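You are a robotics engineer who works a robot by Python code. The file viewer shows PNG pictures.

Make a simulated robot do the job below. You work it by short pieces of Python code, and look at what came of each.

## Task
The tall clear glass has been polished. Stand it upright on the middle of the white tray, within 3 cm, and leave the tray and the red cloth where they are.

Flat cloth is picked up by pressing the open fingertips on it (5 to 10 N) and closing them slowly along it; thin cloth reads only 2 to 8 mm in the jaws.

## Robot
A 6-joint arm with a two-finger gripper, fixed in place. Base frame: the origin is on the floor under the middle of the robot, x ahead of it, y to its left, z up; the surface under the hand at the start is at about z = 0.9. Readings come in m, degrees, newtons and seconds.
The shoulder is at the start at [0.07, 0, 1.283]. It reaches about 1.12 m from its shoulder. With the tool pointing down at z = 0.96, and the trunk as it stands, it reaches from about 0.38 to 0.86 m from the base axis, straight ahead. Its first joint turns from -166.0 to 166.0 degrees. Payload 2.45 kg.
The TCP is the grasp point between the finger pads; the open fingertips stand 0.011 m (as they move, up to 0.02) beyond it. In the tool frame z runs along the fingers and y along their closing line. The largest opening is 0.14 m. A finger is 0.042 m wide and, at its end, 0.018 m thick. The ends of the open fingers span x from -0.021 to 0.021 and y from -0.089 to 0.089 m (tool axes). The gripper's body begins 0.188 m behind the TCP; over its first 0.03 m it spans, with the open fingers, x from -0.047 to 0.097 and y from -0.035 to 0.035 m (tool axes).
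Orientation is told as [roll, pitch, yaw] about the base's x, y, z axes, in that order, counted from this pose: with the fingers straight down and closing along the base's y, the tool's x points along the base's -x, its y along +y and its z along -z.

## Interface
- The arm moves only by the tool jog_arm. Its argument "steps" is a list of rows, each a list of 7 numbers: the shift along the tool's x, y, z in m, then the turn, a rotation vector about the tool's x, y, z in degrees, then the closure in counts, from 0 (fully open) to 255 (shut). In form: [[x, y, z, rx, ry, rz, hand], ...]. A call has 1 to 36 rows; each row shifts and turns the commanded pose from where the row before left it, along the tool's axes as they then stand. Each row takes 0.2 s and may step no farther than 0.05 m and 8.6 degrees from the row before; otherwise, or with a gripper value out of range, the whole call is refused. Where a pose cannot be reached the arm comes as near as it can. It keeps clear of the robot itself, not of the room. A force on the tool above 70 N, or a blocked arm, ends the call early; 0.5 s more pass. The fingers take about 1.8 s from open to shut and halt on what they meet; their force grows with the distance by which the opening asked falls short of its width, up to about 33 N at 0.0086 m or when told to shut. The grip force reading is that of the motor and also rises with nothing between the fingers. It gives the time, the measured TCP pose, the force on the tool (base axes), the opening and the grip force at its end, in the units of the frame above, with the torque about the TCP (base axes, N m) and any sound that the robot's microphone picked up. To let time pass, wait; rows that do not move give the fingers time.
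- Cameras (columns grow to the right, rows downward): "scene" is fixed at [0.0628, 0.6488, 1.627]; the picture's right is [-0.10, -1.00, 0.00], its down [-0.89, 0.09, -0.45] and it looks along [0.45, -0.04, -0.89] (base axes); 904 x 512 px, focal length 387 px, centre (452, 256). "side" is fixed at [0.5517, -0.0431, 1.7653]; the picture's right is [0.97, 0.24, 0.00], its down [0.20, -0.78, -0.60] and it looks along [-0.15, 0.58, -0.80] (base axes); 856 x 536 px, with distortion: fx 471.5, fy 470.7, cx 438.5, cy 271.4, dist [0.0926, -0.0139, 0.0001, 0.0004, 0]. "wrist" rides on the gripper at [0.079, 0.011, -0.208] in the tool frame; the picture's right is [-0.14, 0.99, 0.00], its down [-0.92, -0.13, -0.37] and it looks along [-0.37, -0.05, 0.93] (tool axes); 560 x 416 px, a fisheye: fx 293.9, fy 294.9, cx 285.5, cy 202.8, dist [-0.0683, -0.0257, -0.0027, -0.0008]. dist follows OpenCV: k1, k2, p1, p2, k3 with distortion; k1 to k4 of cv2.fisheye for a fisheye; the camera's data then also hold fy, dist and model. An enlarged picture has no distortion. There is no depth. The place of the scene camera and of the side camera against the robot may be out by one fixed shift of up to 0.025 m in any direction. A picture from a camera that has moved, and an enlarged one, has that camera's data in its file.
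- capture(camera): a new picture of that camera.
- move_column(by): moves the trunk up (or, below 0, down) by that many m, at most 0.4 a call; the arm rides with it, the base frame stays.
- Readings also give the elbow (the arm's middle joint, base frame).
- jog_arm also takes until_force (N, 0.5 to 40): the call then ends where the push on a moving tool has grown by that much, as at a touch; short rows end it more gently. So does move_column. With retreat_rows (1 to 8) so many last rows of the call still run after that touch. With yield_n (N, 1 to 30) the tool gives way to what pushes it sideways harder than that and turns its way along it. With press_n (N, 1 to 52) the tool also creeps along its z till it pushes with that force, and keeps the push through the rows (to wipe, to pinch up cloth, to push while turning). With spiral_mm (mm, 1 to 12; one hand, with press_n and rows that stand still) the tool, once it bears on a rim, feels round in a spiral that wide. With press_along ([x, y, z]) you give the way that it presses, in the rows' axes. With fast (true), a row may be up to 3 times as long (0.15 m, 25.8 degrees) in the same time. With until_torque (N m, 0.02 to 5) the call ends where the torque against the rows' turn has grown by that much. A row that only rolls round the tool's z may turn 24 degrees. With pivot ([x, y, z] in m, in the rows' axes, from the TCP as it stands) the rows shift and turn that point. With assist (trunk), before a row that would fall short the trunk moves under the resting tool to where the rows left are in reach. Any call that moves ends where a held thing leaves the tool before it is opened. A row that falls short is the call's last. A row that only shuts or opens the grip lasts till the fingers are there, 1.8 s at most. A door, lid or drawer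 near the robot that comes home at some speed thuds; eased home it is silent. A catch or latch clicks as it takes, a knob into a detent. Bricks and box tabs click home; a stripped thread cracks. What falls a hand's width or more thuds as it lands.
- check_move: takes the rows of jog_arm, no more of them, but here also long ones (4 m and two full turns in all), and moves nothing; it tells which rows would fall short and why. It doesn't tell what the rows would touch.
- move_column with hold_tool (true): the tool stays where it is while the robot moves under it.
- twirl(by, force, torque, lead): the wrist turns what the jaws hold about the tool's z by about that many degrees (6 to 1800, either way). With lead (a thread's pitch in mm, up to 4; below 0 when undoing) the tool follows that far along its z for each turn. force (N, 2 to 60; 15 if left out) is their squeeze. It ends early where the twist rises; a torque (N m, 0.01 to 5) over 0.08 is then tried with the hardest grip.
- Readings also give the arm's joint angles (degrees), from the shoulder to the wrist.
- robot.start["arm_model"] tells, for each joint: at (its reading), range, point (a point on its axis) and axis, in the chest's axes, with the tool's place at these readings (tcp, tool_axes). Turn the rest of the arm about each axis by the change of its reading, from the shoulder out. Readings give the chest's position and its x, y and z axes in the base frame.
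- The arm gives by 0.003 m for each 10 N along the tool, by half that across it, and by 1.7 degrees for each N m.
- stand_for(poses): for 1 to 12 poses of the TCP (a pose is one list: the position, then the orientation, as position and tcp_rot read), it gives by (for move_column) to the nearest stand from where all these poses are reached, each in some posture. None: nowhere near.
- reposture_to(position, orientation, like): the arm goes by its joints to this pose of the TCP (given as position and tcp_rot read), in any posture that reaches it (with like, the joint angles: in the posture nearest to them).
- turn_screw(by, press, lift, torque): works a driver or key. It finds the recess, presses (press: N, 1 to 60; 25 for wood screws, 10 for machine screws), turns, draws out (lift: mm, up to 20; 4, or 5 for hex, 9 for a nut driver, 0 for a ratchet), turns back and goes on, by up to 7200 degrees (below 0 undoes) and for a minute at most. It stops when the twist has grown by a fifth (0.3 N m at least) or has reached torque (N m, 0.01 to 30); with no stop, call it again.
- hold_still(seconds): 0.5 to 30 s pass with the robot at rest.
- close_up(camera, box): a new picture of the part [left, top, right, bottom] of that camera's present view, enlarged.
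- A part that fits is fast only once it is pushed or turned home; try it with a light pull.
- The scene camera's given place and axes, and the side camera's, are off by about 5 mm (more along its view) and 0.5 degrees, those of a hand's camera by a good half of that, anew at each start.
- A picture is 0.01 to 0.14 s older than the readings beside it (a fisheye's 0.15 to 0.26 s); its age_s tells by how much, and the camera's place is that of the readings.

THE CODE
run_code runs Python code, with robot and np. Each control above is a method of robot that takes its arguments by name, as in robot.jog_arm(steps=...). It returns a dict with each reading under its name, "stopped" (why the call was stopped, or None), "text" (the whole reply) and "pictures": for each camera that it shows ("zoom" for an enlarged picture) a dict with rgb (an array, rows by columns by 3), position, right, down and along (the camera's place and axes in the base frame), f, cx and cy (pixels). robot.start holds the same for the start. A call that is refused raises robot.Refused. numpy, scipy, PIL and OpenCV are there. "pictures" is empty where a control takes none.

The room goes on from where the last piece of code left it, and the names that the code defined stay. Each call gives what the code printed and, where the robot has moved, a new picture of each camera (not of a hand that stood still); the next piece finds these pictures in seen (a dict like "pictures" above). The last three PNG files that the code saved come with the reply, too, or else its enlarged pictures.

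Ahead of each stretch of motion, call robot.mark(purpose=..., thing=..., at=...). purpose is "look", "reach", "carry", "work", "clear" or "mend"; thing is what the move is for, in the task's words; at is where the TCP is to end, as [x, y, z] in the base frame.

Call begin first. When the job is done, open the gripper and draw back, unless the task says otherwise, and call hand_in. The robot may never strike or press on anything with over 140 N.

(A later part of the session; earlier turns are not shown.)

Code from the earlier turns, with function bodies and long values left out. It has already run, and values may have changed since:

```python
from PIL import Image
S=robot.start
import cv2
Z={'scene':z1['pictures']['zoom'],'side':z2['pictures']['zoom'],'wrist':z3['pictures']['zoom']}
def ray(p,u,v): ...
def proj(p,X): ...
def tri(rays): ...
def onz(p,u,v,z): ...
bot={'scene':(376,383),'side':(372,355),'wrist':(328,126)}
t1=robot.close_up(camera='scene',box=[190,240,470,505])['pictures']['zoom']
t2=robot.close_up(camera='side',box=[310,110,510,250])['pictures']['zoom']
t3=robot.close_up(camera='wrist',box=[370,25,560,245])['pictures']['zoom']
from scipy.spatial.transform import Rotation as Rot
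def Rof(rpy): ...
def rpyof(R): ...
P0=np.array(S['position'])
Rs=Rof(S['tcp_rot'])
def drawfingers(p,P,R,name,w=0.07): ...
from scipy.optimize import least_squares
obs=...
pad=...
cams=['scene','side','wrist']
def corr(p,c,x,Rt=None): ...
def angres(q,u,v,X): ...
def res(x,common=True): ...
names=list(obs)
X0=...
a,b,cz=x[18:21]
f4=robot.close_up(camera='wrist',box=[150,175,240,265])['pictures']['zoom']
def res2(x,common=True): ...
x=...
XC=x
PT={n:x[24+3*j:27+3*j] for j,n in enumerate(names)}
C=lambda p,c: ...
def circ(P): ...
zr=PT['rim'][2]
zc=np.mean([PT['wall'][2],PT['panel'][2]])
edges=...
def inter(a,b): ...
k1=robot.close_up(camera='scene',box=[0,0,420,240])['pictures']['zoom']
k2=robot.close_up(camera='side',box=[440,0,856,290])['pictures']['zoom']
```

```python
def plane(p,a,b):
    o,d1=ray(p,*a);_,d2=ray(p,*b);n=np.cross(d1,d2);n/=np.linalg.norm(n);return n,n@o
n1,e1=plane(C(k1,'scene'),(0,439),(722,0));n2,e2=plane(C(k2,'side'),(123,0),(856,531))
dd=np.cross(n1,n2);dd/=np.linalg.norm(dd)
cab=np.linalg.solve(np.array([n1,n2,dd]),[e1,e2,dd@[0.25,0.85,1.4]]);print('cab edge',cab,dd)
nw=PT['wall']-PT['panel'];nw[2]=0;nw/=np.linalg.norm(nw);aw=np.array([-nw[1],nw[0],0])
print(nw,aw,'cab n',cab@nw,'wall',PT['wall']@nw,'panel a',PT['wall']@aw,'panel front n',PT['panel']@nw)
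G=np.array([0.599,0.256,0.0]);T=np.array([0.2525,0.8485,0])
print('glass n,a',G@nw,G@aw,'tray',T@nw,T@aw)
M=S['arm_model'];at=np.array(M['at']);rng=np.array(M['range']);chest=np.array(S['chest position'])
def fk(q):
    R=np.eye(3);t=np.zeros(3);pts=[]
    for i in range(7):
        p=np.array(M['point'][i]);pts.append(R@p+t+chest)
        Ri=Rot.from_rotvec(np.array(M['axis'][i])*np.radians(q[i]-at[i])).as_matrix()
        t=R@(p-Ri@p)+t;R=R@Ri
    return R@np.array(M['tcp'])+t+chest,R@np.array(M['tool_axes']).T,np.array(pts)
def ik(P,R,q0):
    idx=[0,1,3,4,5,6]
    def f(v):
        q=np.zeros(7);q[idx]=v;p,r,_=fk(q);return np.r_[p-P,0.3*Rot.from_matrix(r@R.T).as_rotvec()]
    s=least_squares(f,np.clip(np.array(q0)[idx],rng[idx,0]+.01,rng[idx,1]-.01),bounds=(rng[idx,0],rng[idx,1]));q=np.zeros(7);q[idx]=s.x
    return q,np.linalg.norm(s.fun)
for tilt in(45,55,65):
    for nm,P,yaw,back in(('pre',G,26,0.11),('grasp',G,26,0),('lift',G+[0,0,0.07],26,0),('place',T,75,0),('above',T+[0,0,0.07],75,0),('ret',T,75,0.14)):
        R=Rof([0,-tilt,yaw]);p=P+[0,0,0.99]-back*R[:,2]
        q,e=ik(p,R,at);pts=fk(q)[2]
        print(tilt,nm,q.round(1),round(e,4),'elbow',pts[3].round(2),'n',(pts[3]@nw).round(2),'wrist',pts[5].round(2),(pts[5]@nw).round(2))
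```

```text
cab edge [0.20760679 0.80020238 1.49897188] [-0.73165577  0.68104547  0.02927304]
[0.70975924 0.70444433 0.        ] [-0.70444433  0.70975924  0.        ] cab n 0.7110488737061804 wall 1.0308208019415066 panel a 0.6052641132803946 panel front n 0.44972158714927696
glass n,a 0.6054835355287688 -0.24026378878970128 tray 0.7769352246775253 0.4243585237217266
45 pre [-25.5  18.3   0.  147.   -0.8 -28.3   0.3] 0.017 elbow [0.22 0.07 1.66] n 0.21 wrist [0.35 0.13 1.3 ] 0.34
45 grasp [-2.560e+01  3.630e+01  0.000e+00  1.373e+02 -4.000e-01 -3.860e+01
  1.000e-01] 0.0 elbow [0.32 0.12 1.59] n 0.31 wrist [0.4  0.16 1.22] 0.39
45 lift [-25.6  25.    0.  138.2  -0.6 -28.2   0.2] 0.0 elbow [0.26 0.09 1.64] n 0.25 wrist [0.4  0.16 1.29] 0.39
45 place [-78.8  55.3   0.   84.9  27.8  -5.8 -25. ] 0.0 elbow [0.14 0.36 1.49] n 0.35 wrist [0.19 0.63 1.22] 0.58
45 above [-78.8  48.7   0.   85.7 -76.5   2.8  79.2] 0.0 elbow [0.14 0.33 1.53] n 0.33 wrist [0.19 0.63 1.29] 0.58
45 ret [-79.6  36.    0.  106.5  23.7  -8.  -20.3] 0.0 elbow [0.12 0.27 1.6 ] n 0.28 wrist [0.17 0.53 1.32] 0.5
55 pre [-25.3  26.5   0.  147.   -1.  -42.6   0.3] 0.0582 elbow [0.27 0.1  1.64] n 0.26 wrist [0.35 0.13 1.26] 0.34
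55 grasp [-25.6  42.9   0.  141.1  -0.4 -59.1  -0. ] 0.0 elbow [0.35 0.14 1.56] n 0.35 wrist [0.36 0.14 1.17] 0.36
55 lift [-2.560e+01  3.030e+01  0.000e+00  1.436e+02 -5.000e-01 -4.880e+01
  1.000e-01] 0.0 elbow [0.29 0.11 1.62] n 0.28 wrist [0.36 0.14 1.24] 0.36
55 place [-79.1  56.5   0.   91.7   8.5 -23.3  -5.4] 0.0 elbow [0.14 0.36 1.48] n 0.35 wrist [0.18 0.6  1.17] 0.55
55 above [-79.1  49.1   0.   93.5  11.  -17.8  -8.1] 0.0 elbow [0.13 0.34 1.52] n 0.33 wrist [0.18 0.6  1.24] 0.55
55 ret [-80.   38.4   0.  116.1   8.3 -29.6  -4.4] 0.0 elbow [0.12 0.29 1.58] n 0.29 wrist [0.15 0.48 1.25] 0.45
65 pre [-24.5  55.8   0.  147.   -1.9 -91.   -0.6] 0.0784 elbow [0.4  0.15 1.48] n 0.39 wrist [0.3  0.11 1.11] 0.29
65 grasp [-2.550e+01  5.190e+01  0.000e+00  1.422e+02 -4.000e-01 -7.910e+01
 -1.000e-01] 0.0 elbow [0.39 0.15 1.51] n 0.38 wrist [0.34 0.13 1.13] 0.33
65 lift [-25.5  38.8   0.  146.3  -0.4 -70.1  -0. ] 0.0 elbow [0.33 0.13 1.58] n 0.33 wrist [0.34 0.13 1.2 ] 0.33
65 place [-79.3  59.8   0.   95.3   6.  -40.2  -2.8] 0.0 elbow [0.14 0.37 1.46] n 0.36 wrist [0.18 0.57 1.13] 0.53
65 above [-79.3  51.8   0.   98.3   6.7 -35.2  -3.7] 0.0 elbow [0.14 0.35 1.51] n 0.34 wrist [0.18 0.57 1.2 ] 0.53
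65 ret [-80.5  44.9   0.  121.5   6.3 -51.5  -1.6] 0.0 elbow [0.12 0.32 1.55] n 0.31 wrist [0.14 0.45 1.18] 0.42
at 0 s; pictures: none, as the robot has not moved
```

```python
np.set_printoptions(suppress=True,linewidth=160)
from scipy.spatial.transform import Slerp
def ease(n): s=np.arange(1,n+1)/n; return 3*s**2-2*s**3
def seg(Pa,Ra,Pb,Rb,n):
    sl=Slerp([0,1],Rot.from_matrix([Ra,Rb]));return [(Pa+(Pb-Pa)*s,sl(min(s,1)).as_matrix()) for s in ease(n)]
def sim(path,q,show=1):
    out=[]
    for i,(p,R) in enumerate(path):
        q,e=ik(p,R,q);out.append(q)
        if show and (i%show==0 or i==len(path)-1):print('  ',p.round(3),q[[0,1,3,4,5,6]].round(0),round(e,4))
    return q,np.array(out)
for tilt,yaw,yaw2 in((60,-15,55),(50,-15,55),(50,26,75)):
    print(tilt,yaw,yaw2)
    Rg=Rof([0,-tilt,yaw]);Pg=G+[0,0,0.985];Pp=Pg-0.12*Rg[:,2];Rt=Rof([0,-tilt,yaw2]);Pt=T+[0,0,0.99]
    q,_=sim(seg(P0,Rs,Pp,Rg,13),at,2)
    q,_=sim(seg(Pp,Rg,Pg,Rg,4),q,4)
    q,_=sim(seg(Pg+[0,0,.07],Rg,Pt+[0,0,.07],Rt,13),q,2)
    q,_=sim([(Pt,Rt),(Pt-0.07*Rt[:,2],Rt),(Pt-0.14*Rt[:,2],Rt)],q,1)
```

```text
60 -15 55
   [0.224 0.436 1.185] [-71.  11. 112.  -1.  56.  72.] 0.0
   [0.257 0.418 1.168] [-71.  11. 116. -10.  52.  79.] 0.0
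   [0.312 0.387 1.14 ] [-72.  12. 122. -28.  46.  96.] 0.0
   [0.375 0.352 1.108] [-71.  17. 129. -53.  43. 121.] 0.0
   [0.436 0.318 1.077] [-69.  26. 133. -77.  48. 148.] 0.0
   [0.481 0.293 1.054] [-67.  35. 133. -91.  55. 165.] 0.0
   [0.499 0.283 1.045] [-66.  39. 133. -95.  59. 170.] 0.0
   [0.514 0.279 1.036] [-63.  41. 132. -97.  59. 171.] 0.0
   [0.599 0.256 0.985] [ -51.   49.  124. -109.   57.  172.] 0.0048
   [0.593 0.266 1.055] [ -53.   39.  128. -106.   56.  166.] 0.0
   [0.552 0.336 1.056] [ -60.   39.  128. -106.   55.  166.] 0.0
   [0.485 0.452 1.057] [ -71.   40.  125. -108.   54.  163.] 0.0
   [0.406 0.586 1.058] [ -80.   42.  117. -111.   50.  158.] 0.0
   [0.331 0.715 1.059] [ -85.   46.  106. -116.   44.  151.] 0.0
   [0.275 0.811 1.06 ] [ -87.   51.   95. -119.   36.  145.] 0.0
   [0.252 0.848 1.06 ] [ -88.   53.   90. -120.   33.  143.] 0.0
   [0.252 0.848 0.99 ] [ -88.   60.   87. -126.   36.  150.] 0.0
   [0.218 0.799 1.025] [ -91.   52.   99. -127.   39.  154.] 0.0
   [0.183 0.749 1.06 ] [ -95.   45.  110. -124.   42.  156.] 0.0
50 -15 55
   [0.224 0.436 1.185] [-71.  11. 112.  -1.  57.  72.] 0.0
   [0.259 0.417 1.17 ] [-70.  11. 116.  -8.  53.  77.] 0.0
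   [0.315 0.386 1.146] [-69.  11. 121. -23.  47.  89.] 0.0
   [0.382 0.35  1.117] [-67.  14. 127. -44.  41. 109.] 0.0
   [0.445 0.316 1.09 ] [-64.  21. 131. -68.  41. 133.] 0.0
   [0.492 0.29  1.07 ] [-61.  27. 132. -85.  45. 151.] 0.0
   [0.51  0.28  1.062] [-59.  30. 132. -90.  48. 157.] 0.0
   [0.524 0.276 1.05 ] [-57.  32. 131. -93.  47. 158.] 0.0
   [0.599 0.256 0.985] [ -47.   43.  125. -107.   45.  165.] 0.0
   [0.593 0.266 1.055] [-49.  33. 127. -99.  44. 154.] 0.0
   [0.552 0.336 1.056] [ -56.   33.  127. -100.   43.  154.] 0.0
   [0.485 0.452 1.057] [ -68.   34.  123. -100.   42.  151.] 0.0
   [0.406 0.586 1.058] [ -77.   38.  115. -101.   38.  144.] 0.0
   [0.331 0.715 1.059] [ -83.   43.  102. -100.   32.  133.] 0.0
   [0.275 0.811 1.06 ] [-85.  49.  90. -96.  26. 121.] 0.0
   [0.252 0.848 1.06 ] [-86.  51.  84. -92.  23. 113.] 0.0
   [0.252 0.848 0.99 ] [ -86.   58.   83. -104.   24.  127.] 0.0
   [0.222 0.805 1.035] [ -89.   49.   94. -106.   26.  131.] 0.0
   [0.191 0.761 1.08 ] [ -92.   41.  103. -104.   28.  132.] 0.0
50 26 75
   [0.225 0.435 1.185] [-71.  11. 113.  -1.  56.  71.] 0.0
   [0.26  0.409 1.17 ] [-69.   8. 119.  -7.  49.  70.] 0.0
   [0.318 0.365 1.146] [-65.   5. 130. -21.  36.  73.] 0.0
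   [0.385 0.314 1.117] [-57.   4. 142. -57.  20.  94.] 0.0
   [0.449 0.266 1.09 ] [ -44.    9.  147. -126.   17.  148.] 0.0207
   [0.497 0.23  1.07 ] [ -33.   16.  147. -164.   26.  172.] 0.0415
   [0.516 0.216 1.062] [ -32.   20.  147. -164.   32.  171.] 0.0495
   [0.529 0.222 1.05 ] [ -33.   24.  147. -164.   38.  172.] 0.0415
   [0.599 0.256 0.985] [ -33.   39.  138. -164.   46.  172.] 0.0361
   [0.593 0.266 1.055] [ -33.   27.  140. -164.   37.  171.] 0.028
   [0.552 0.336 1.056] [ -41.   27.  140. -164.   37.  172.] 0.0203
   [0.485 0.452 1.057] [ -52.   29.  136. -163.   35.  172.] 0.0109
   [0.406 0.586 1.058] [ -64.   33.  126. -163.   30.  172.] 0.001
   [0.331 0.715 1.059] [ -73.   39.  111. -161.   21.  168.] 0.0
   [0.275 0.811 1.06 ] [ -77.   46.   97. -161.   13.  165.] 0.0
   [0.252 0.848 1.06 ] [ -79.   49.   90. -160.    9.  163.] 0.0
   [0.252 0.848 0.99 ] [ -79.   56.   88. -164.   14.  167.] 0.0033
   [0.239 0.797 1.035] [ -80.   46.  101. -164.   17.  168.] 0.0049
   [0.225 0.745 1.08 ] [ -80.   37.  111. -164.   18.  168.] 0.0047
at 0 s; pictures: none, as the robot has not moved
```

```python
tilt,yaw,yaw2=52,-20,50
Rg=Rof([0,-tilt,yaw]);Pg=G+[0,0,0.985];Pp=Pg-0.115*Rg[:,2];Rt=Rof([0,-tilt,yaw2]);Pt=T+[0,0,0.99]
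q,_=sim(seg(P0,Rs,Pp,Rg,13),at,6)
q,_=sim(seg(Pp,Rg,Pg,Rg,4),q,4);qg=q
q,_=sim(seg(Pg+[0,0,.07],Rg,Pt+[0,0,.07],Rt,13),q,6)
q,_=sim([(Pt,Rt),(Pt-0.14*Rt[:,2],Rt)],q,1)
def rows(Pa,Ra,path,hand):
    out=[];hand=np.broadcast_to(hand,len(path))
    for (p,R),h in zip(path,hand):
        out.append([*map(float,Ra.T@(p-Pa)),*map(float,Rot.from_matrix(Ra.T@R).as_rotvec(degrees=True)),int(round(h))]);Pa,Ra=p,R
    return out
st=rows(P0,Rs,seg(P0,Rs,Pp,Rg,12),0)
print(np.linalg.norm(np.array(st)[:,:3],axis=1).max(),np.linalg.norm(np.array(st)[:,3:6],axis=1).max())
ck=robot.check_move(steps=st+rows(Pp,Rg,seg(Pp,Rg,Pg,Rg,4),0));print(ck['text'])
```

```text
[0.225 0.436 1.185] [-71.  11. 112.  -1.  57.  72.] 0.0
   [0.384 0.354 1.114] [-67.  17. 125. -44.  44. 112.] 0.0
   [0.514 0.287 1.056] [-61.  34. 127. -84.  51. 156.] 0.0
   [0.527 0.282 1.045] [-59.  36. 127. -87.  51. 158.] 0.0
   [0.599 0.256 0.985] [ -49.   45.  122. -100.   49.  164.] 0.0
   [0.593 0.266 1.055] [-51.  36. 124. -93.  48. 153.] 0.0
   [0.406 0.586 1.058] [-79.  40. 112. -95.  43. 144.] 0.0
   [0.252 0.848 1.06 ] [-88.  53.  82. -91.  29. 117.] 0.0
   [0.252 0.848 0.99 ] [ -88.   60.   81. -100.   30.  127.] 0.0
   [0.182 0.764 1.076] [-95.  43. 101. -99.  34. 132.] 0.0
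0.04412075754277683 6.87077667363544
every row is in reach
at 0 s; pictures: scene, wrist, side
```

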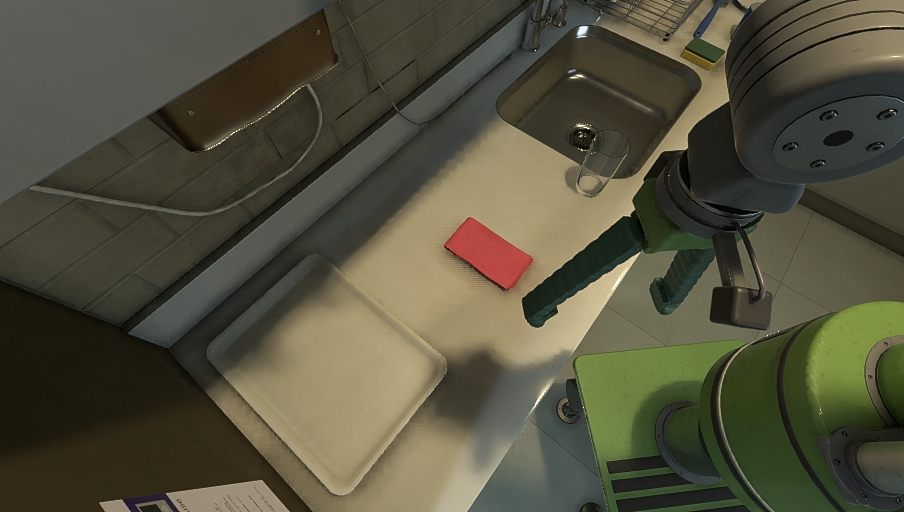

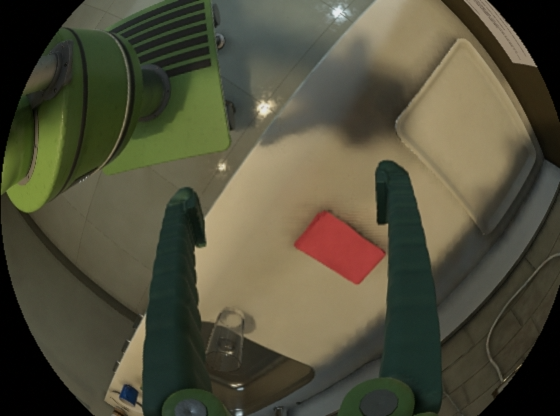

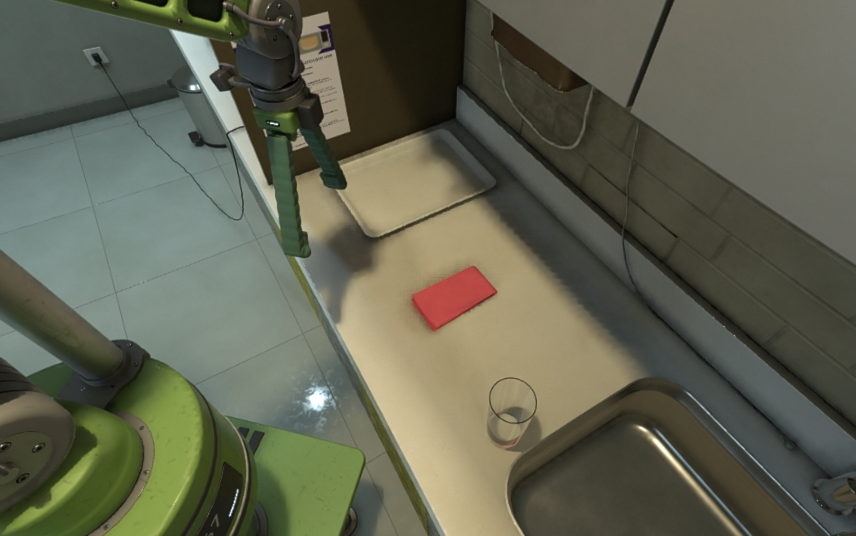

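```python
robot.mark(purpose='reach',thing='tall clear glass',at=Pg.tolist())
r=robot.jog_arm(steps=st);print(r['text']);print(Pp,rpyof(Rg))
Pc,Rc=Pp,Rg
```

```text
t: 2.9
position: [0.5146, 0.2861, 1.0545]
tcp_rot: [0.5, -51.9, -20.3]
ft_force: [-0.3, -0.1, 0.0]
wrist_torque: [-0.01, 0.02, 0.03]
grip_width: 0.14
grasp_force: 0.1
joint angles: [-60.8, 34.2, 0.0, 127.4, -84.6, 51.1, 156.7]
elbow: [0.199, 0.2334, 1.6033]
joints allow a turn about the tool's z of: [10.0, -330.0]
trunk travel left (down, up): [-0.093, 0.137]
chest position: [0.0398, 0.0004, 1.2821]
chest axes: [[1.0, 0.0, 0.0001], [0.0, 1.0, 0.0001], [-0.0001, -0.0001, 1.0]]
[0.51384389 0.28699429 1.05580107] [ -0. -52. -20.]
at 3 s; pictures: scene, wrist, side
```

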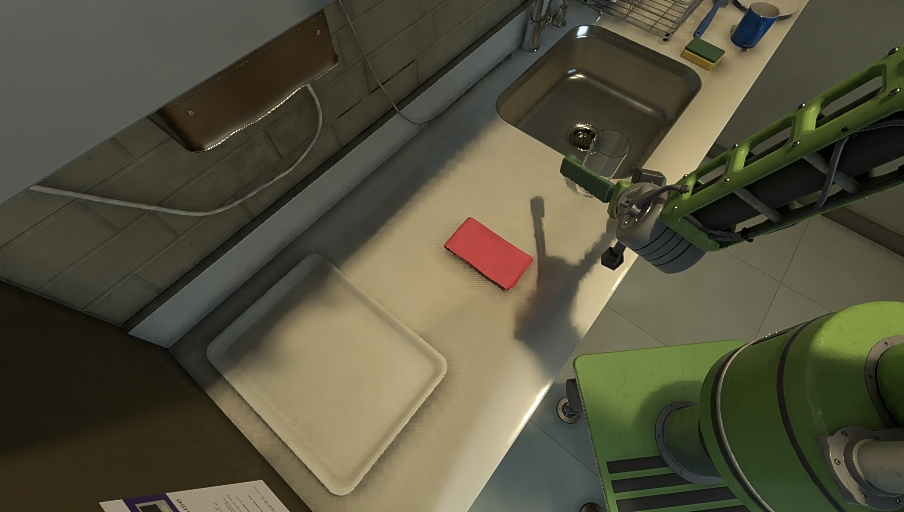

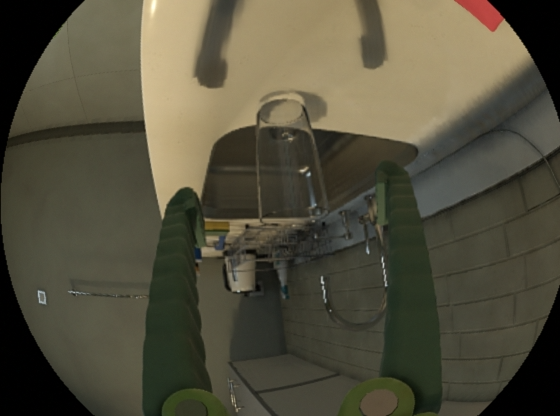

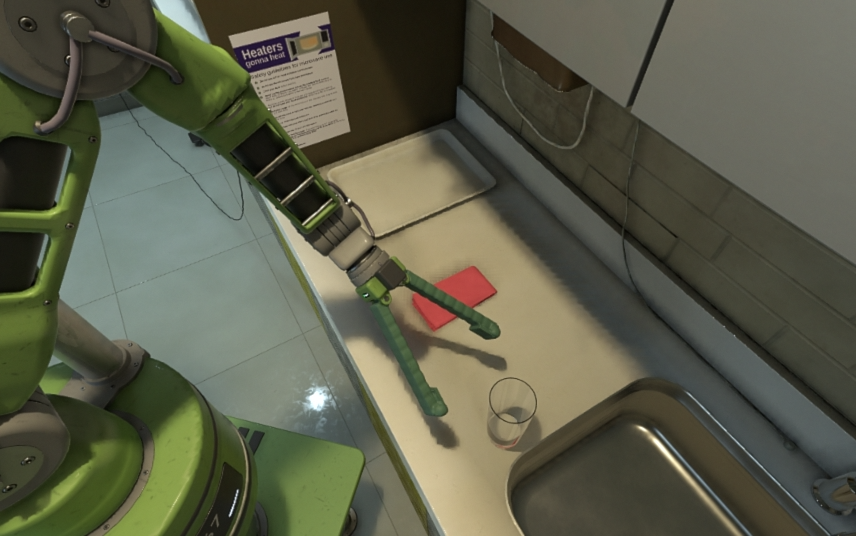

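```python
P1=np.array(r['position']);R1=Rof(r['tcp_rot'])
w1=robot.close_up(camera='wrist',box=[210,80,370,240])['pictures']['zoom']
def drawglass(p,B,ax=np.array([0,0,1.]),h=0.144,r0=0.030,r1=0.038,scale=2):
    im=cv2.resize(p['rgb'],None,fx=scale,fy=scale,interpolation=cv2.INTER_CUBIC)
    e1=np.cross(ax,[0,1,0]);e1/=np.linalg.norm(e1);e2=np.cross(ax,e1);a=np.linspace(0,2*np.pi,40)[:,None]
    for z,rr in((0,r0),(h,r1)):
        uv=proj(p,B+z*ax+rr*(np.cos(a)*e1+np.sin(a)*e2))*scale
        for u,v in uv: cv2.circle(im,(int(round(u)),int(round(v))),1,(255,0,255),-1)
    return im
Image.fromarray(drawglass(corr(w1,'wrist',XC,R1),np.array([0.600,0.256,0.8977]))).save('w1.png')
print({a:b for a,b in w1.items() if a!='rgb'})
s1=robot.close_up(camera='side',box=[390,290,570,460])['pictures']['zoom']
drawfingers(C(s1,'side'),P1,R1,'s1.png')
```

```text
{'position': array([0.32  , 0.3704, 1.1224]), 'right': array([0.4183, 0.9014, 0.1116]), 'down': array([ 0.2186, -0.2192,  0.9509]), 'along': array([ 0.8816, -0.3733, -0.2887]), 'f': 920.4, 'cx': 262.9, 'cy': 434.4, 'age_s': 0.206}
at 3 s; pictures: w1.png, s1.png
```

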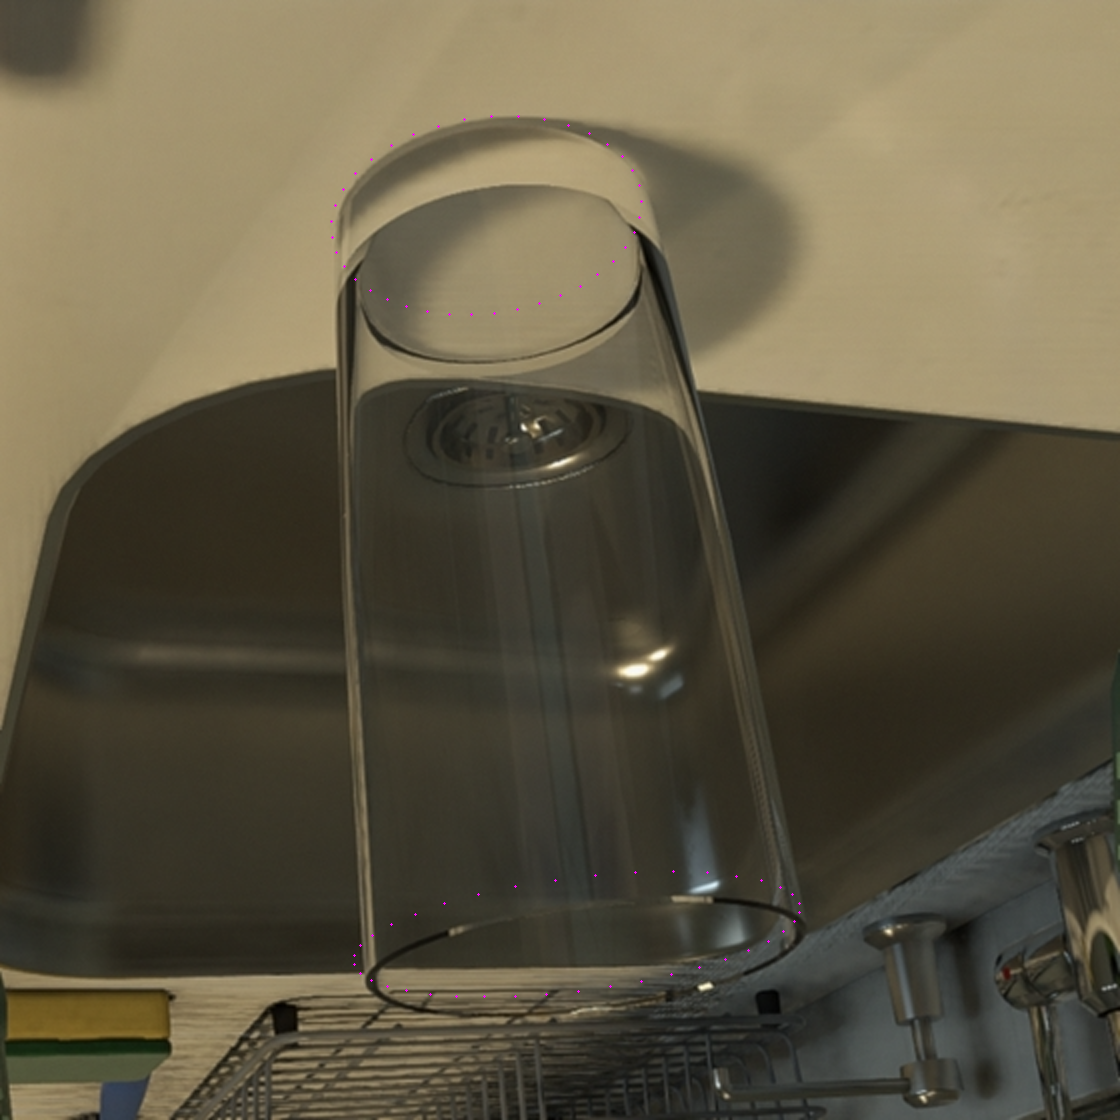

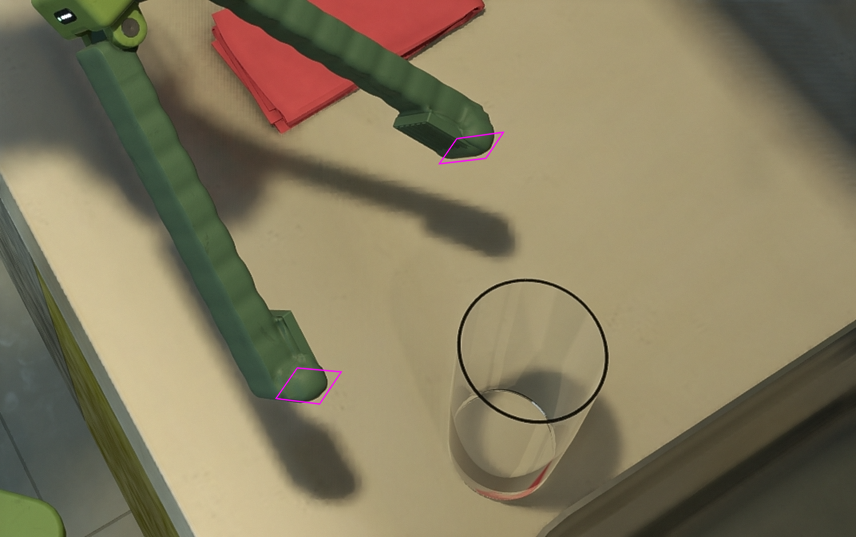

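```python
obs['ib']=[(k,Z[k],*bot[k]) for k in bot];names=list(obs)
X1=np.r_[XC,0.6,0.256,0.91]
extra=[('rim',w1,293,478),('ib',w1,250,137)]
def res3(x,common=True):
    r_=list(res2(x,common))
    for n,p,u,v in extra:
        j=names.index(n);r_+=list(angres(corr(p,'wrist',x,R1),u,v,x[24+3*j:27+3*j])/0.004)
    return np.array(r_)
for common in(False,True):
    sol=least_squares(res3,X1,args=(common,),loss='soft_l1',f_scale=2);x=sol.x
    print('cost',sol.cost,np.abs(sol.fun).max())
    for i,c in enumerate(cams):print(c,x[6*i:6*i+3].round(4),np.degrees(x[6*i+3:6*i+6]).round(2))
    print('pad',x[18:21].round(4))
    for j,n in enumerate(names):print(n,x[24+3*j:27+3*j].round(4))
XC=x;PT={n:x[24+3*j:27+3*j] for j,n in enumerate(names)}
zr=PT['rim'][2];zc=np.mean([PT['wall'][2],PT['panel'][2]])
print('rim side',circ(np.array([onz(C(Z['side'],'side'),u,v,zr) for u,v in[(295,198),(408,92),(541,220),(432,328)]])))
for z in (0.896,0.9,0.904): print('base wrist',z,circ(np.array([onz(corr(w1,'wrist',XC,R1),u/2,v/2,z) for u,v in[(341,208),(400,147),(510,116),(600,135),(646,185)]])))
for c,(p,E) in edges.items():
    L=[np.array([onz(C(p,c),u,v,zc+0.019)[:2] for u,v in e]) for e in E]
    K=np.array([inter(L[i],L[(i+1)%4]) for i in range(4)]);print(c,K.mean(0).round(4))
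```

```text
cost 7.339082365583951 1.7482855700787834
scene [ 0.0136 -0.0131  0.0086] [-0.3  -0.09 -0.11]
side [-0.0001 -0.0038  0.0026] [-0.04  0.    0.02]
wrist [-0.0017 -0.0035  0.0005] [ 0.05  0.01 -0.03]
pad [ 0.0153  0.0611 -0.0321]
A [0.4225 0.4243 0.9049]
B [0.3582 0.4795 0.9075]
B2 [0.3553 0.4947 0.919 ]
C [0.4683 0.6094 0.9116]
D [0.5326 0.5479 0.916 ]
rim [0.5952 0.259  1.048 ]
wall [0.3038 1.1456 0.9058]
panel [-0.1018  0.7414  0.9068]
paper [0.0691 0.9099 0.9869]
ib [0.595  0.2586 0.9143]
cost 8.7338840871424 1.6622199684136014
scene [ 0.0113 -0.0108  0.0109] [-0.36 -0.18 -0.07]
side [ 0.0041 -0.0079  0.0071] [-0.07  0.02  0.07]
wrist [-0.0028 -0.0033  0.001 ] [ 0.01 -0.05  0.  ]
pad [ 0.0155  0.0618 -0.0307]
A [0.4247 0.4241 0.901 ]
B [0.3598 0.4797 0.9036]
B2 [0.3568 0.4951 0.9151]
C [0.4708 0.6109 0.9077]
D [0.5357 0.5489 0.9123]
rim [0.5991 0.2573 1.0459]
wall [0.3043 1.1516 0.9018]
panel [-0.104   0.7429  0.9038]
paper [0.0675 0.9137 0.9836]
ib [0.599  0.2569 0.9107]
rim side (array([0.5986, 0.2576]), np.float64(0.0377))
base wrist 0.896 (array([0.6046, 0.2556]), np.float64(0.0305))
base wrist 0.9 (array([0.5994, 0.2576]), np.float64(0.03))
base wrist 0.904 (array([0.5943, 0.2596]), np.float64(0.0294))
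scene [0.2509 0.847 ]
side [0.2529 0.8456]
wrist [0.2531 0.8464]
at 3 s; pictures: none, as the robot has not moved
```

```python
G=np.array([0.598,0.2575,0]);T=np.array([0.2523,0.8463,0])
hd=np.array([np.cos(np.radians(yaw)),np.sin(np.radians(yaw)),0])
Pg=G+[0,0,0.988]+0.002*hd
robot.mark(purpose='reach',thing='tall clear glass',at=Pg.tolist())
st=rows(Pc,Rc,seg(Pc,Rc,Pg,Rg,6),[10,20,30,40,50,60])+[[0,0,0,0,0,0,140]]
r=robot.jog_arm(steps=st);print(r['text']);Pc=Pg
s2=robot.close_up(camera='side',box=[430,330,590,470])['pictures']['zoom']
w2=robot.close_up(camera='wrist',box=[180,70,400,310])['pictures']['zoom']
```

```text
t: 6.0
position: [0.6011, 0.2572, 0.9875]
tcp_rot: [-0.1, -52.0, -20.0]
ft_force: [0.3, -0.2, 0.5]
wrist_torque: [0.01, -0.06, 0.04]
grip_width: 0.0753
grasp_force: 33.7
joint angles: [-49.5, 45.2, 0.0, 121.1, -99.2, 48.5, 162.7]
elbow: [0.2796, 0.245, 1.5495]
joints allow a turn about the tool's z of: [10.0, -330.0]
trunk travel left (down, up): [-0.093, 0.137]
chest position: [0.0399, 0.0005, 1.2821]
chest axes: [[1.0, 0.0, 0.0], [0.0, 1.0, 0.0001], [0.0, -0.0001, 1.0]]
at 6 s; pictures: scene, wrist, side, 027_zoom.png, 028_zoom.png
```

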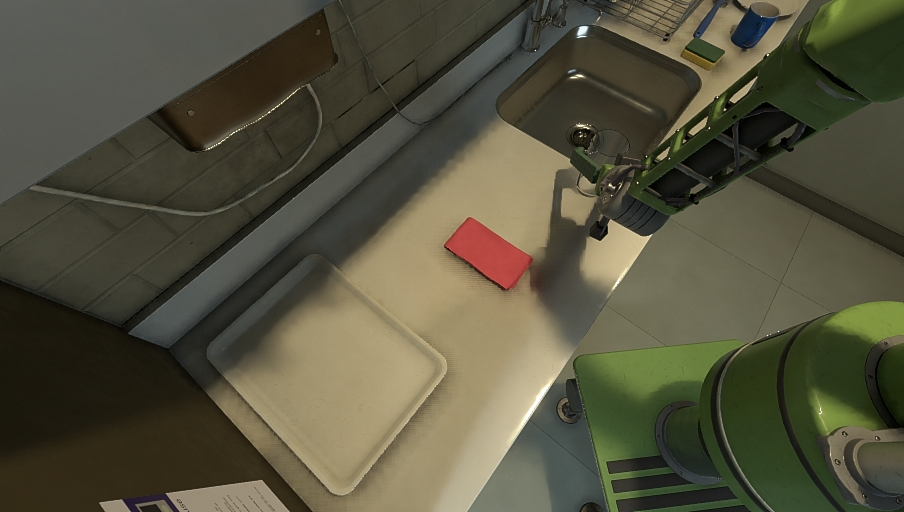

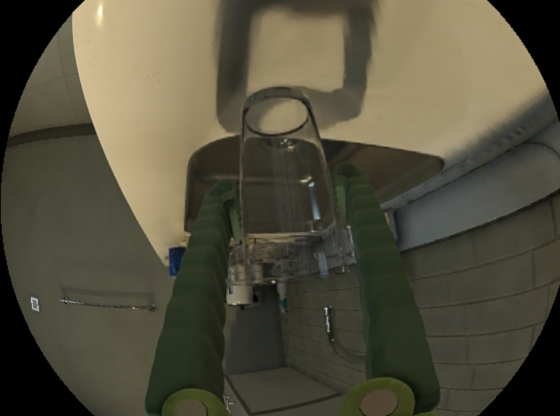

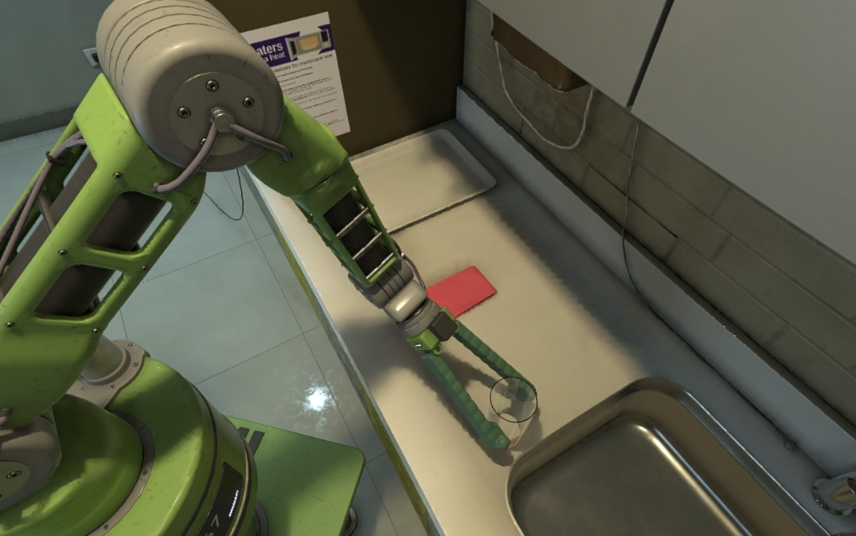

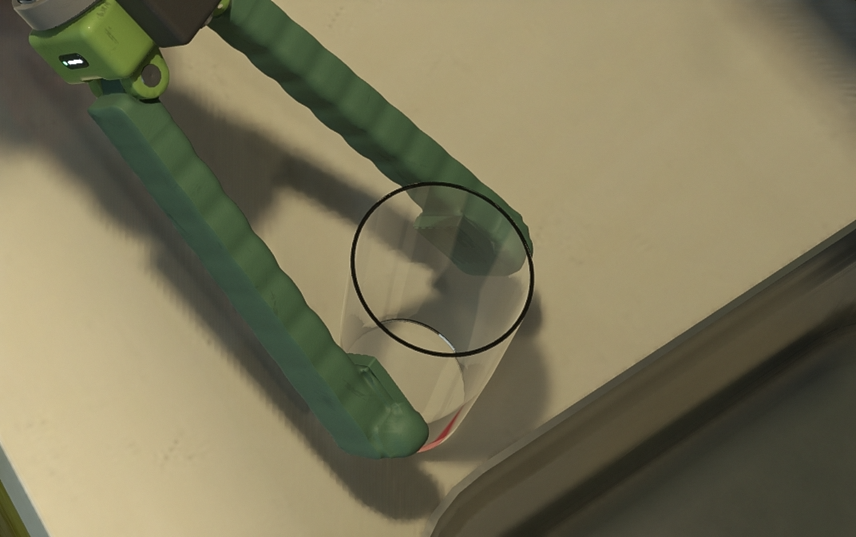

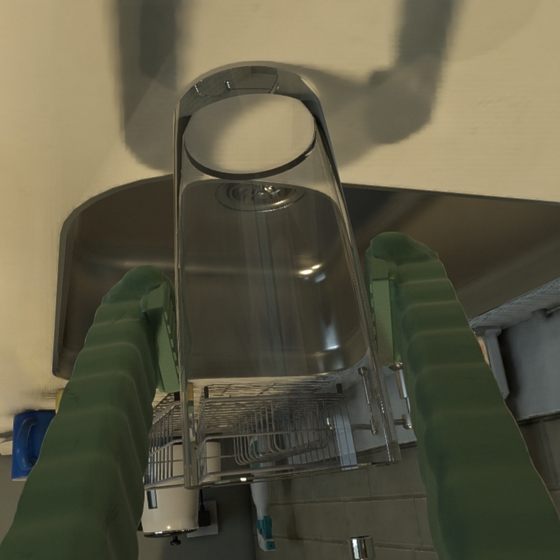

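```python
Pgm=np.array(r['position']);Rgm=Rof(r['tcp_rot'])
Pt=T+[0,0,0.992]
robot.mark(purpose='carry',thing='tall clear glass',at=Pt.tolist())
dirT=(T-G)/np.linalg.norm(T-G)
path=[(Pc+np.array([0,0,0.06])*s+0.012*dirT*s**3,Rg) for s in ease(5)]
r=robot.jog_arm(steps=rows(Pc,Rc,path,140));print(r['text']);Pc=path[-1][0]
w3=robot.close_up(camera='wrist',box=[180,70,400,310])['pictures']['zoom']
Image.fromarray(np.hstack([w2['rgb'],w3['rgb']])).save('cmp.png')
```

```text
t: 7.5
position: [0.5942, 0.2677, 1.0456]
tcp_rot: [-0.2, -51.9, -19.9]
ft_force: [-0.1, -0.6, -0.7]
wrist_torque: [0.07, -0.03, -0.01]
grip_width: 0.074
grasp_force: 6.0
joint angles: [-51.0, 37.4, 0.0, 122.1, -91.7, 48.2, 153.4]
elbow: [0.2484, 0.219, 1.5902]
joints allow a turn about the tool's z of: [20.0, -320.0]
trunk travel left (down, up): [-0.093, 0.137]
chest position: [0.04, 0.0005, 1.282]
chest axes: [[1.0, 0.0, -0.0001], [0.0, 1.0, 0.0001], [0.0001, -0.0001, 1.0]]
at 7 s; pictures: scene, wrist, side, cmp.png
```

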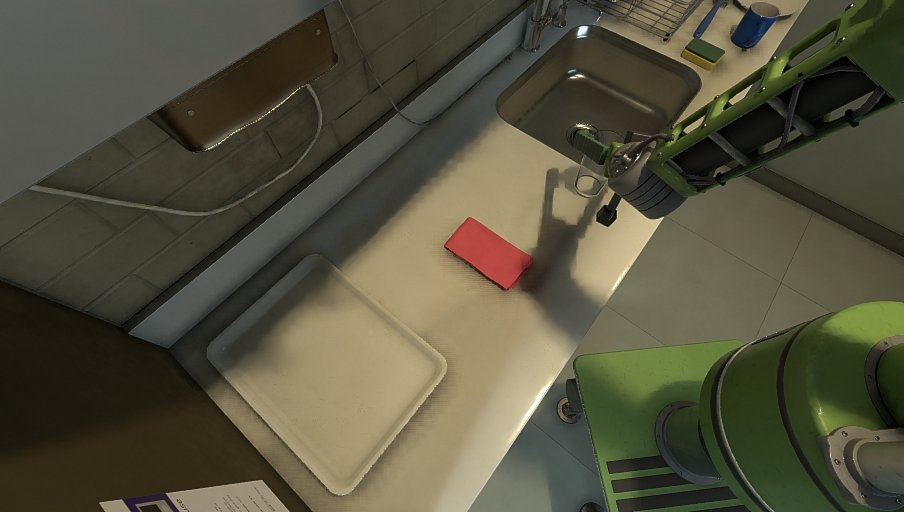

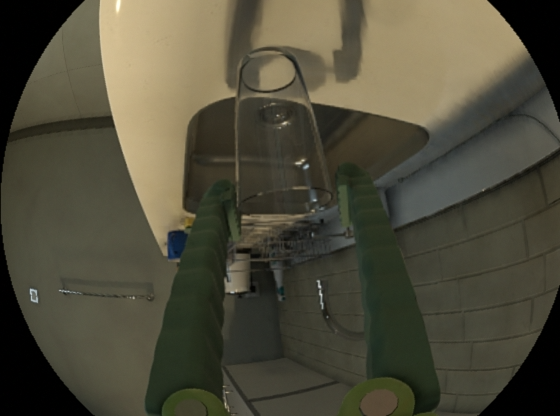

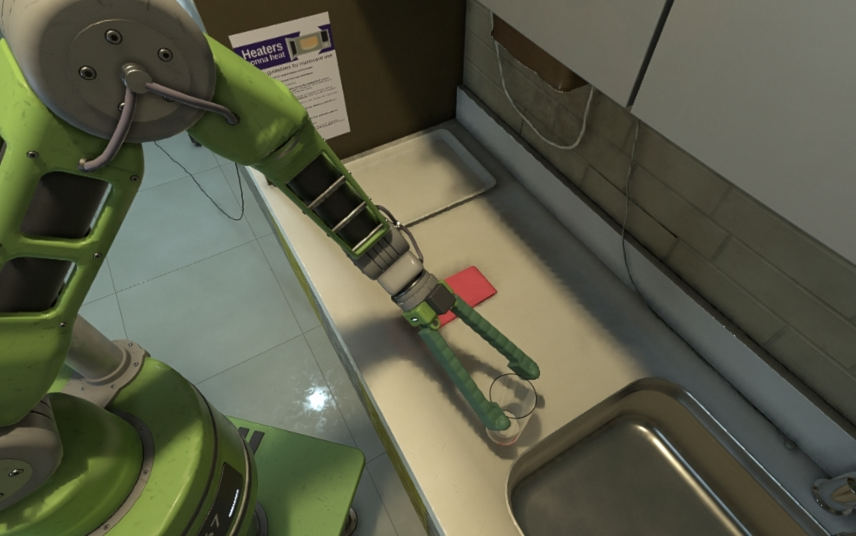

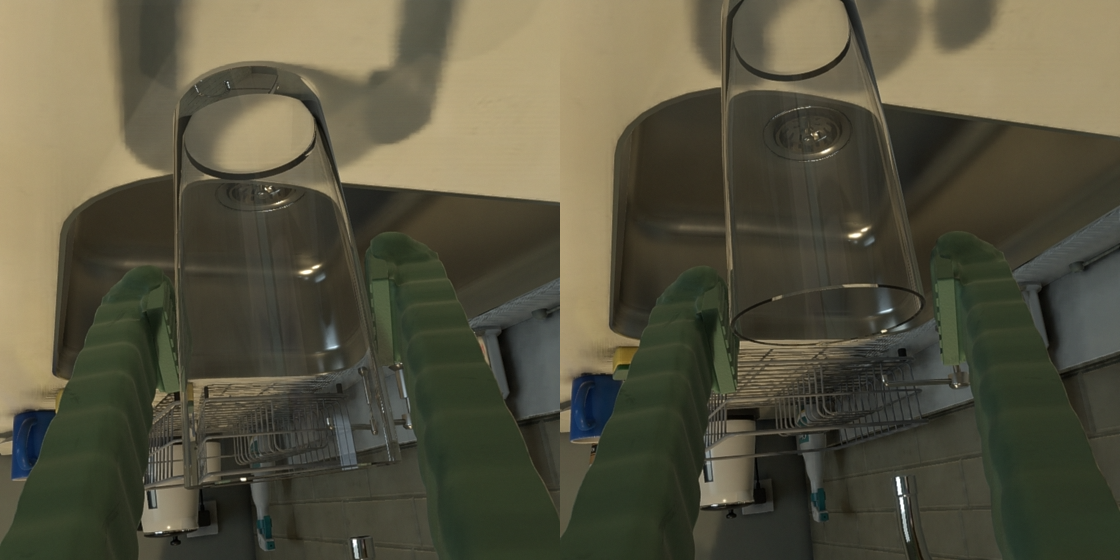

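```python
P3=np.array(r['position']);R3=Rof(r['tcp_rot'])
a1=robot.close_up(camera='scene',box=[550,110,660,210])['pictures']['zoom']
a2=robot.close_up(camera='side',box=[460,360,570,465])['pictures']['zoom']
a3=robot.close_up(camera='wrist',box=[180,35,390,245])['pictures']['zoom']
Image.fromarray(np.vstack([Z['scene']['rgb'],a1['rgb']])).save('a1.png')
Image.fromarray(np.vstack([Z['side']['rgb'],a2['rgb']])).save('a2.png')
Image.fromarray(drawglass(corr(a3,'wrist',XC,R3),np.array([0.599,0.2575,0.901]),h=0.145)).save('a3.png')
```

```text
at 7 s; pictures: a1.png, a2.png, a3.png
```

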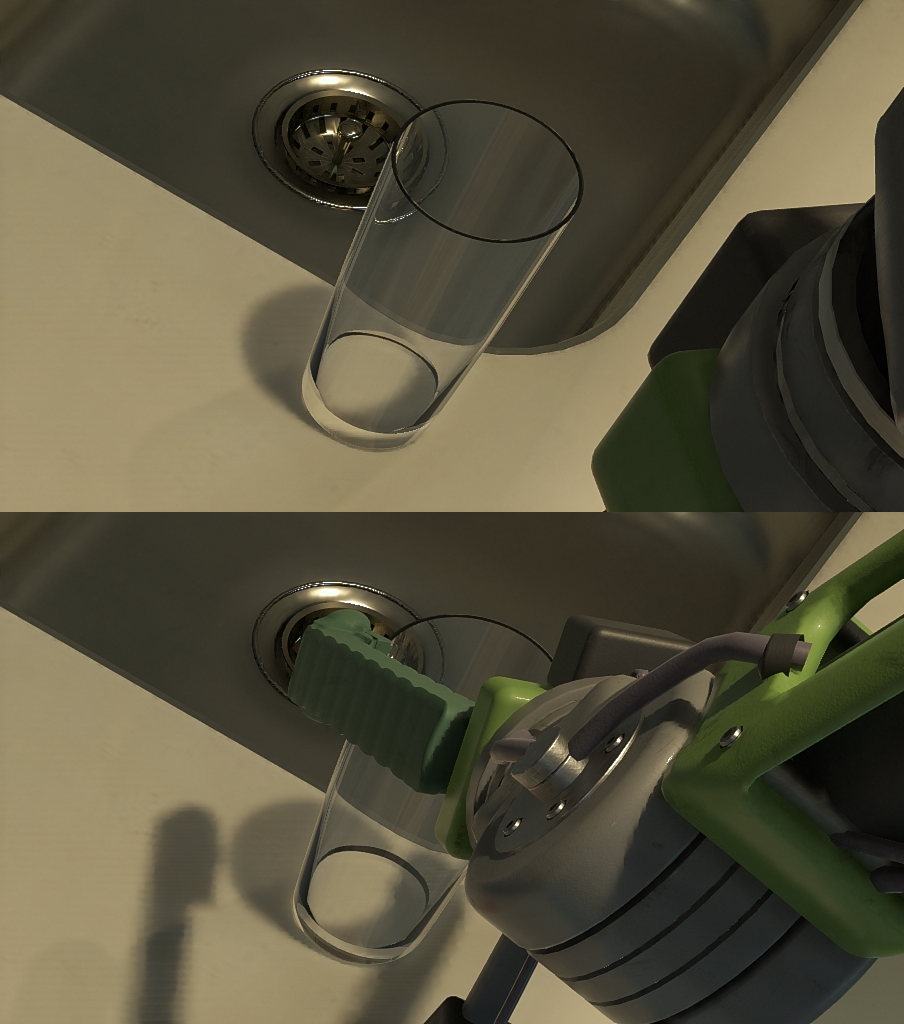

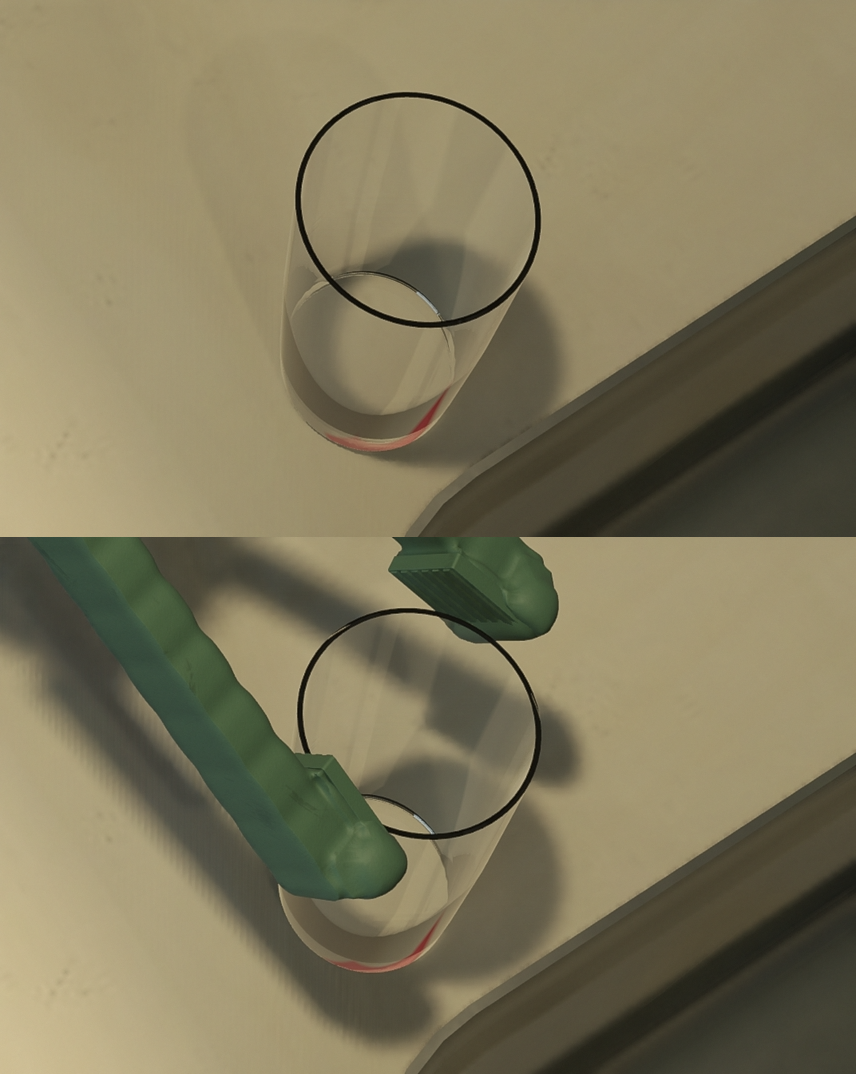

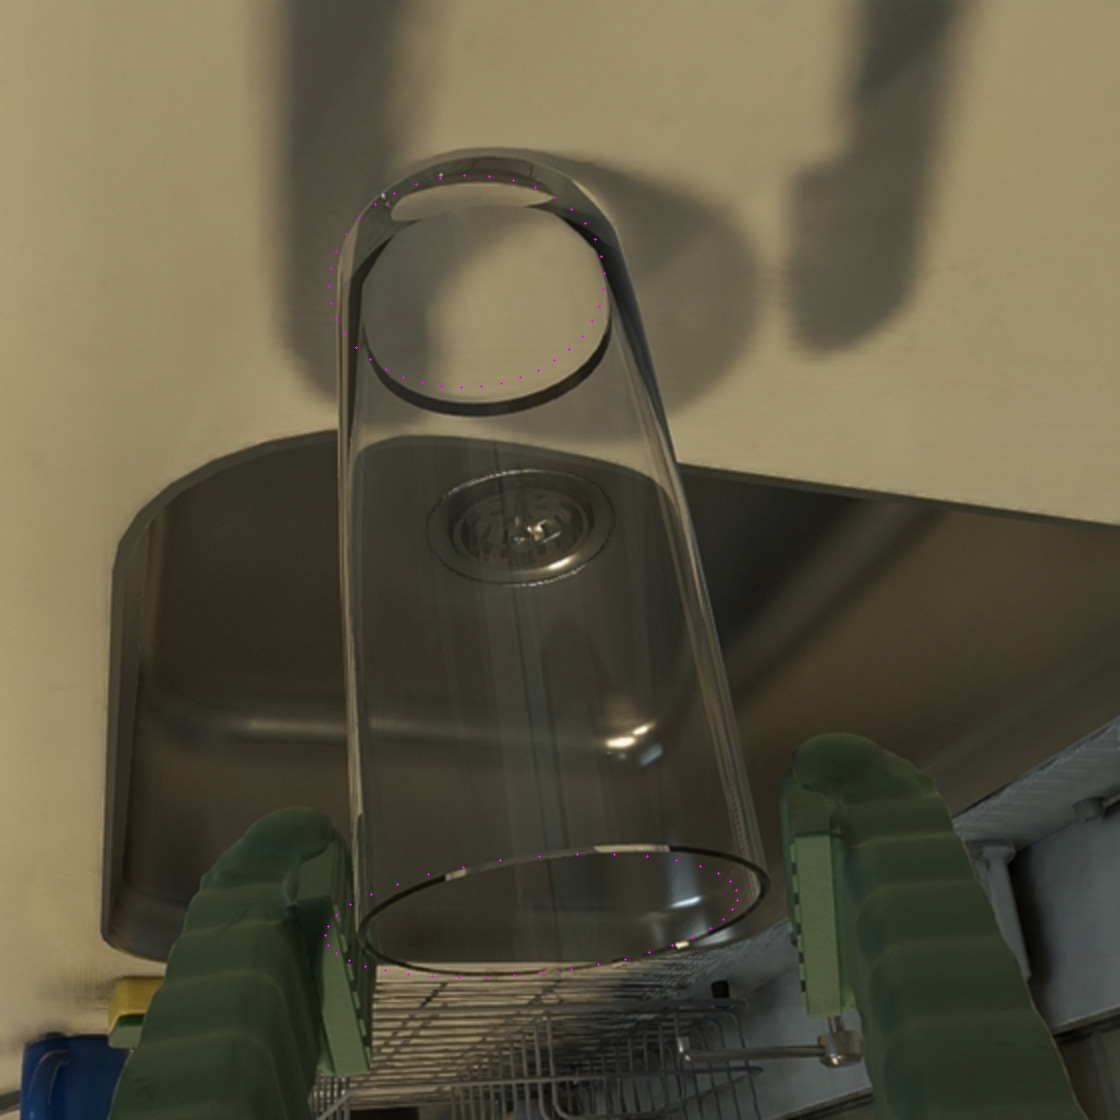

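```python
print('rim start',onz(C(Z['side'],'side'),418,210,zr).round(4))
print('rim pre',onz(C(s1,'side'),533,351,zr).round(4))
print('rim closed',onz(C(s2,'side'),442.5,269.5,zr).round(4))
print('rim now',onz(C(a2,'side'),419,723.5-537,zr).round(4))
print('rim now tri',tri([ray(C(a2,'side'),419,723.5-537),ray(corr(a3,'wrist',XC,R3),565/2,911/2)]))
print('ib start',tri([ray(C(Z['side'],'side'),372,355),ray(C(Z['scene'],'scene'),376,383)]))
print('ib now',tri([ray(C(a2,'side'),367,340),ray(C(a1,'scene'),368,896-512)]),tri([ray(C(a2,'side'),367,340),ray(corr(a3,'wrist',XC,R3),485/2,310/2)]))
for z in (0.896,0.9,0.904):
    print('base wrist now',z,circ(np.array([onz(corr(a3,'wrist',XC,R3),u/2,v/2,z) for u,v in[(340,250),(385,185),(490,147),(570,170),(612,220)]])))
    print('base wrist closed',z,circ(np.array([onz(corr(w2,'wrist',XC,Rgm),u,v,z) for u,v in[(176,108),(205,75),(258,61),(300,69),(322,92)]])))
    print('base side now',circ(np.array([onz(C(a2,'side'),u,v-537,z) for u,v in[(279,890),(302,942),(370,973),(422,954)]])))
    print('base side start',circ(np.array([onz(C(Z['side'],'side'),u,v,z) for u,v in[(281,368),(303,422),(372,453),(425,434)]])))
# pad corners now, in tool frame
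for nm,a,b in (('+y low',(388,571-537),(795/2,836/2)),('+y up',(453,569-537),(808/2,1017/2)),('-y up',(332,756-537),(370/2,1073/2))):
    X,e=tri([ray(C(a2,'side'),*a),ray(corr(a3,'wrist',XC,R3),*b)]);print(nm,(R3.T@(X-P3)).round(4),e[0])
```

```text
rim start [0.5988 0.2565 1.0459]
rim pre [0.599  0.2566 1.0459]
rim closed [0.5997 0.2583 1.0459]
rim now [0.598  0.2641 1.0459]
rim now tri (array([0.59806106, 0.26451369, 1.04513696]), [array([0.0001, 0.0001, 0.    ]), array([-0.0001, -0.0001, -0.    ])])
ib start (array([0.59916778, 0.25710264, 0.91040474]), [array([-0.0002, -0.0002, -0.0001]), array([0.0002, 0.0002, 0.0001])])
ib now (array([0.5969631 , 0.26162505, 0.9123596 ]), [array([0.0002, 0.0002, 0.0001]), array([-0.0002, -0.0002, -0.0001])]) (array([0.59674245, 0.26216465, 0.90996873]), [array([-0.0001, -0.0001, -0.    ]), array([0.0001, 0.0001, 0.    ])])
base wrist now 0.896 (array([0.5999, 0.2608]), np.float64(0.0306))
base wrist closed 0.896 (array([0.6026, 0.2562]), np.float64(0.0316))
base side now (array([0.5968, 0.2634]), np.float64(0.0302))
base side start (array([0.5985, 0.2575]), np.float64(0.0301))
base wrist now 0.9 (array([0.5961, 0.2625]), np.float64(0.03))
base wrist closed 0.9 (array([0.5975, 0.2583]), np.float64(0.0308))
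base side now (array([0.5966, 0.262 ]), np.float64(0.0301))
base side start (array([0.5983, 0.2561]), np.float64(0.03))
base wrist now 0.904 (array([0.5923, 0.2642]), np.float64(0.0294))
base wrist closed 0.904 (array([0.5923, 0.2605]), np.float64(0.03))
base side now (array([0.5964, 0.2605]), np.float64(0.03))
base side start (array([0.5981, 0.2547]), np.float64(0.0299))
+y low [ 0.0159  0.0369 -0.0234] [0.0001 0.0002 0.0001]
+y up [-0.0159  0.0368 -0.0231] [0.0001 0.0003 0.0001]
-y up [-0.016  -0.0368 -0.0239] [0.0002 0.0002 0.0001]
at 7 s; pictures: none, as the robot has not moved
```

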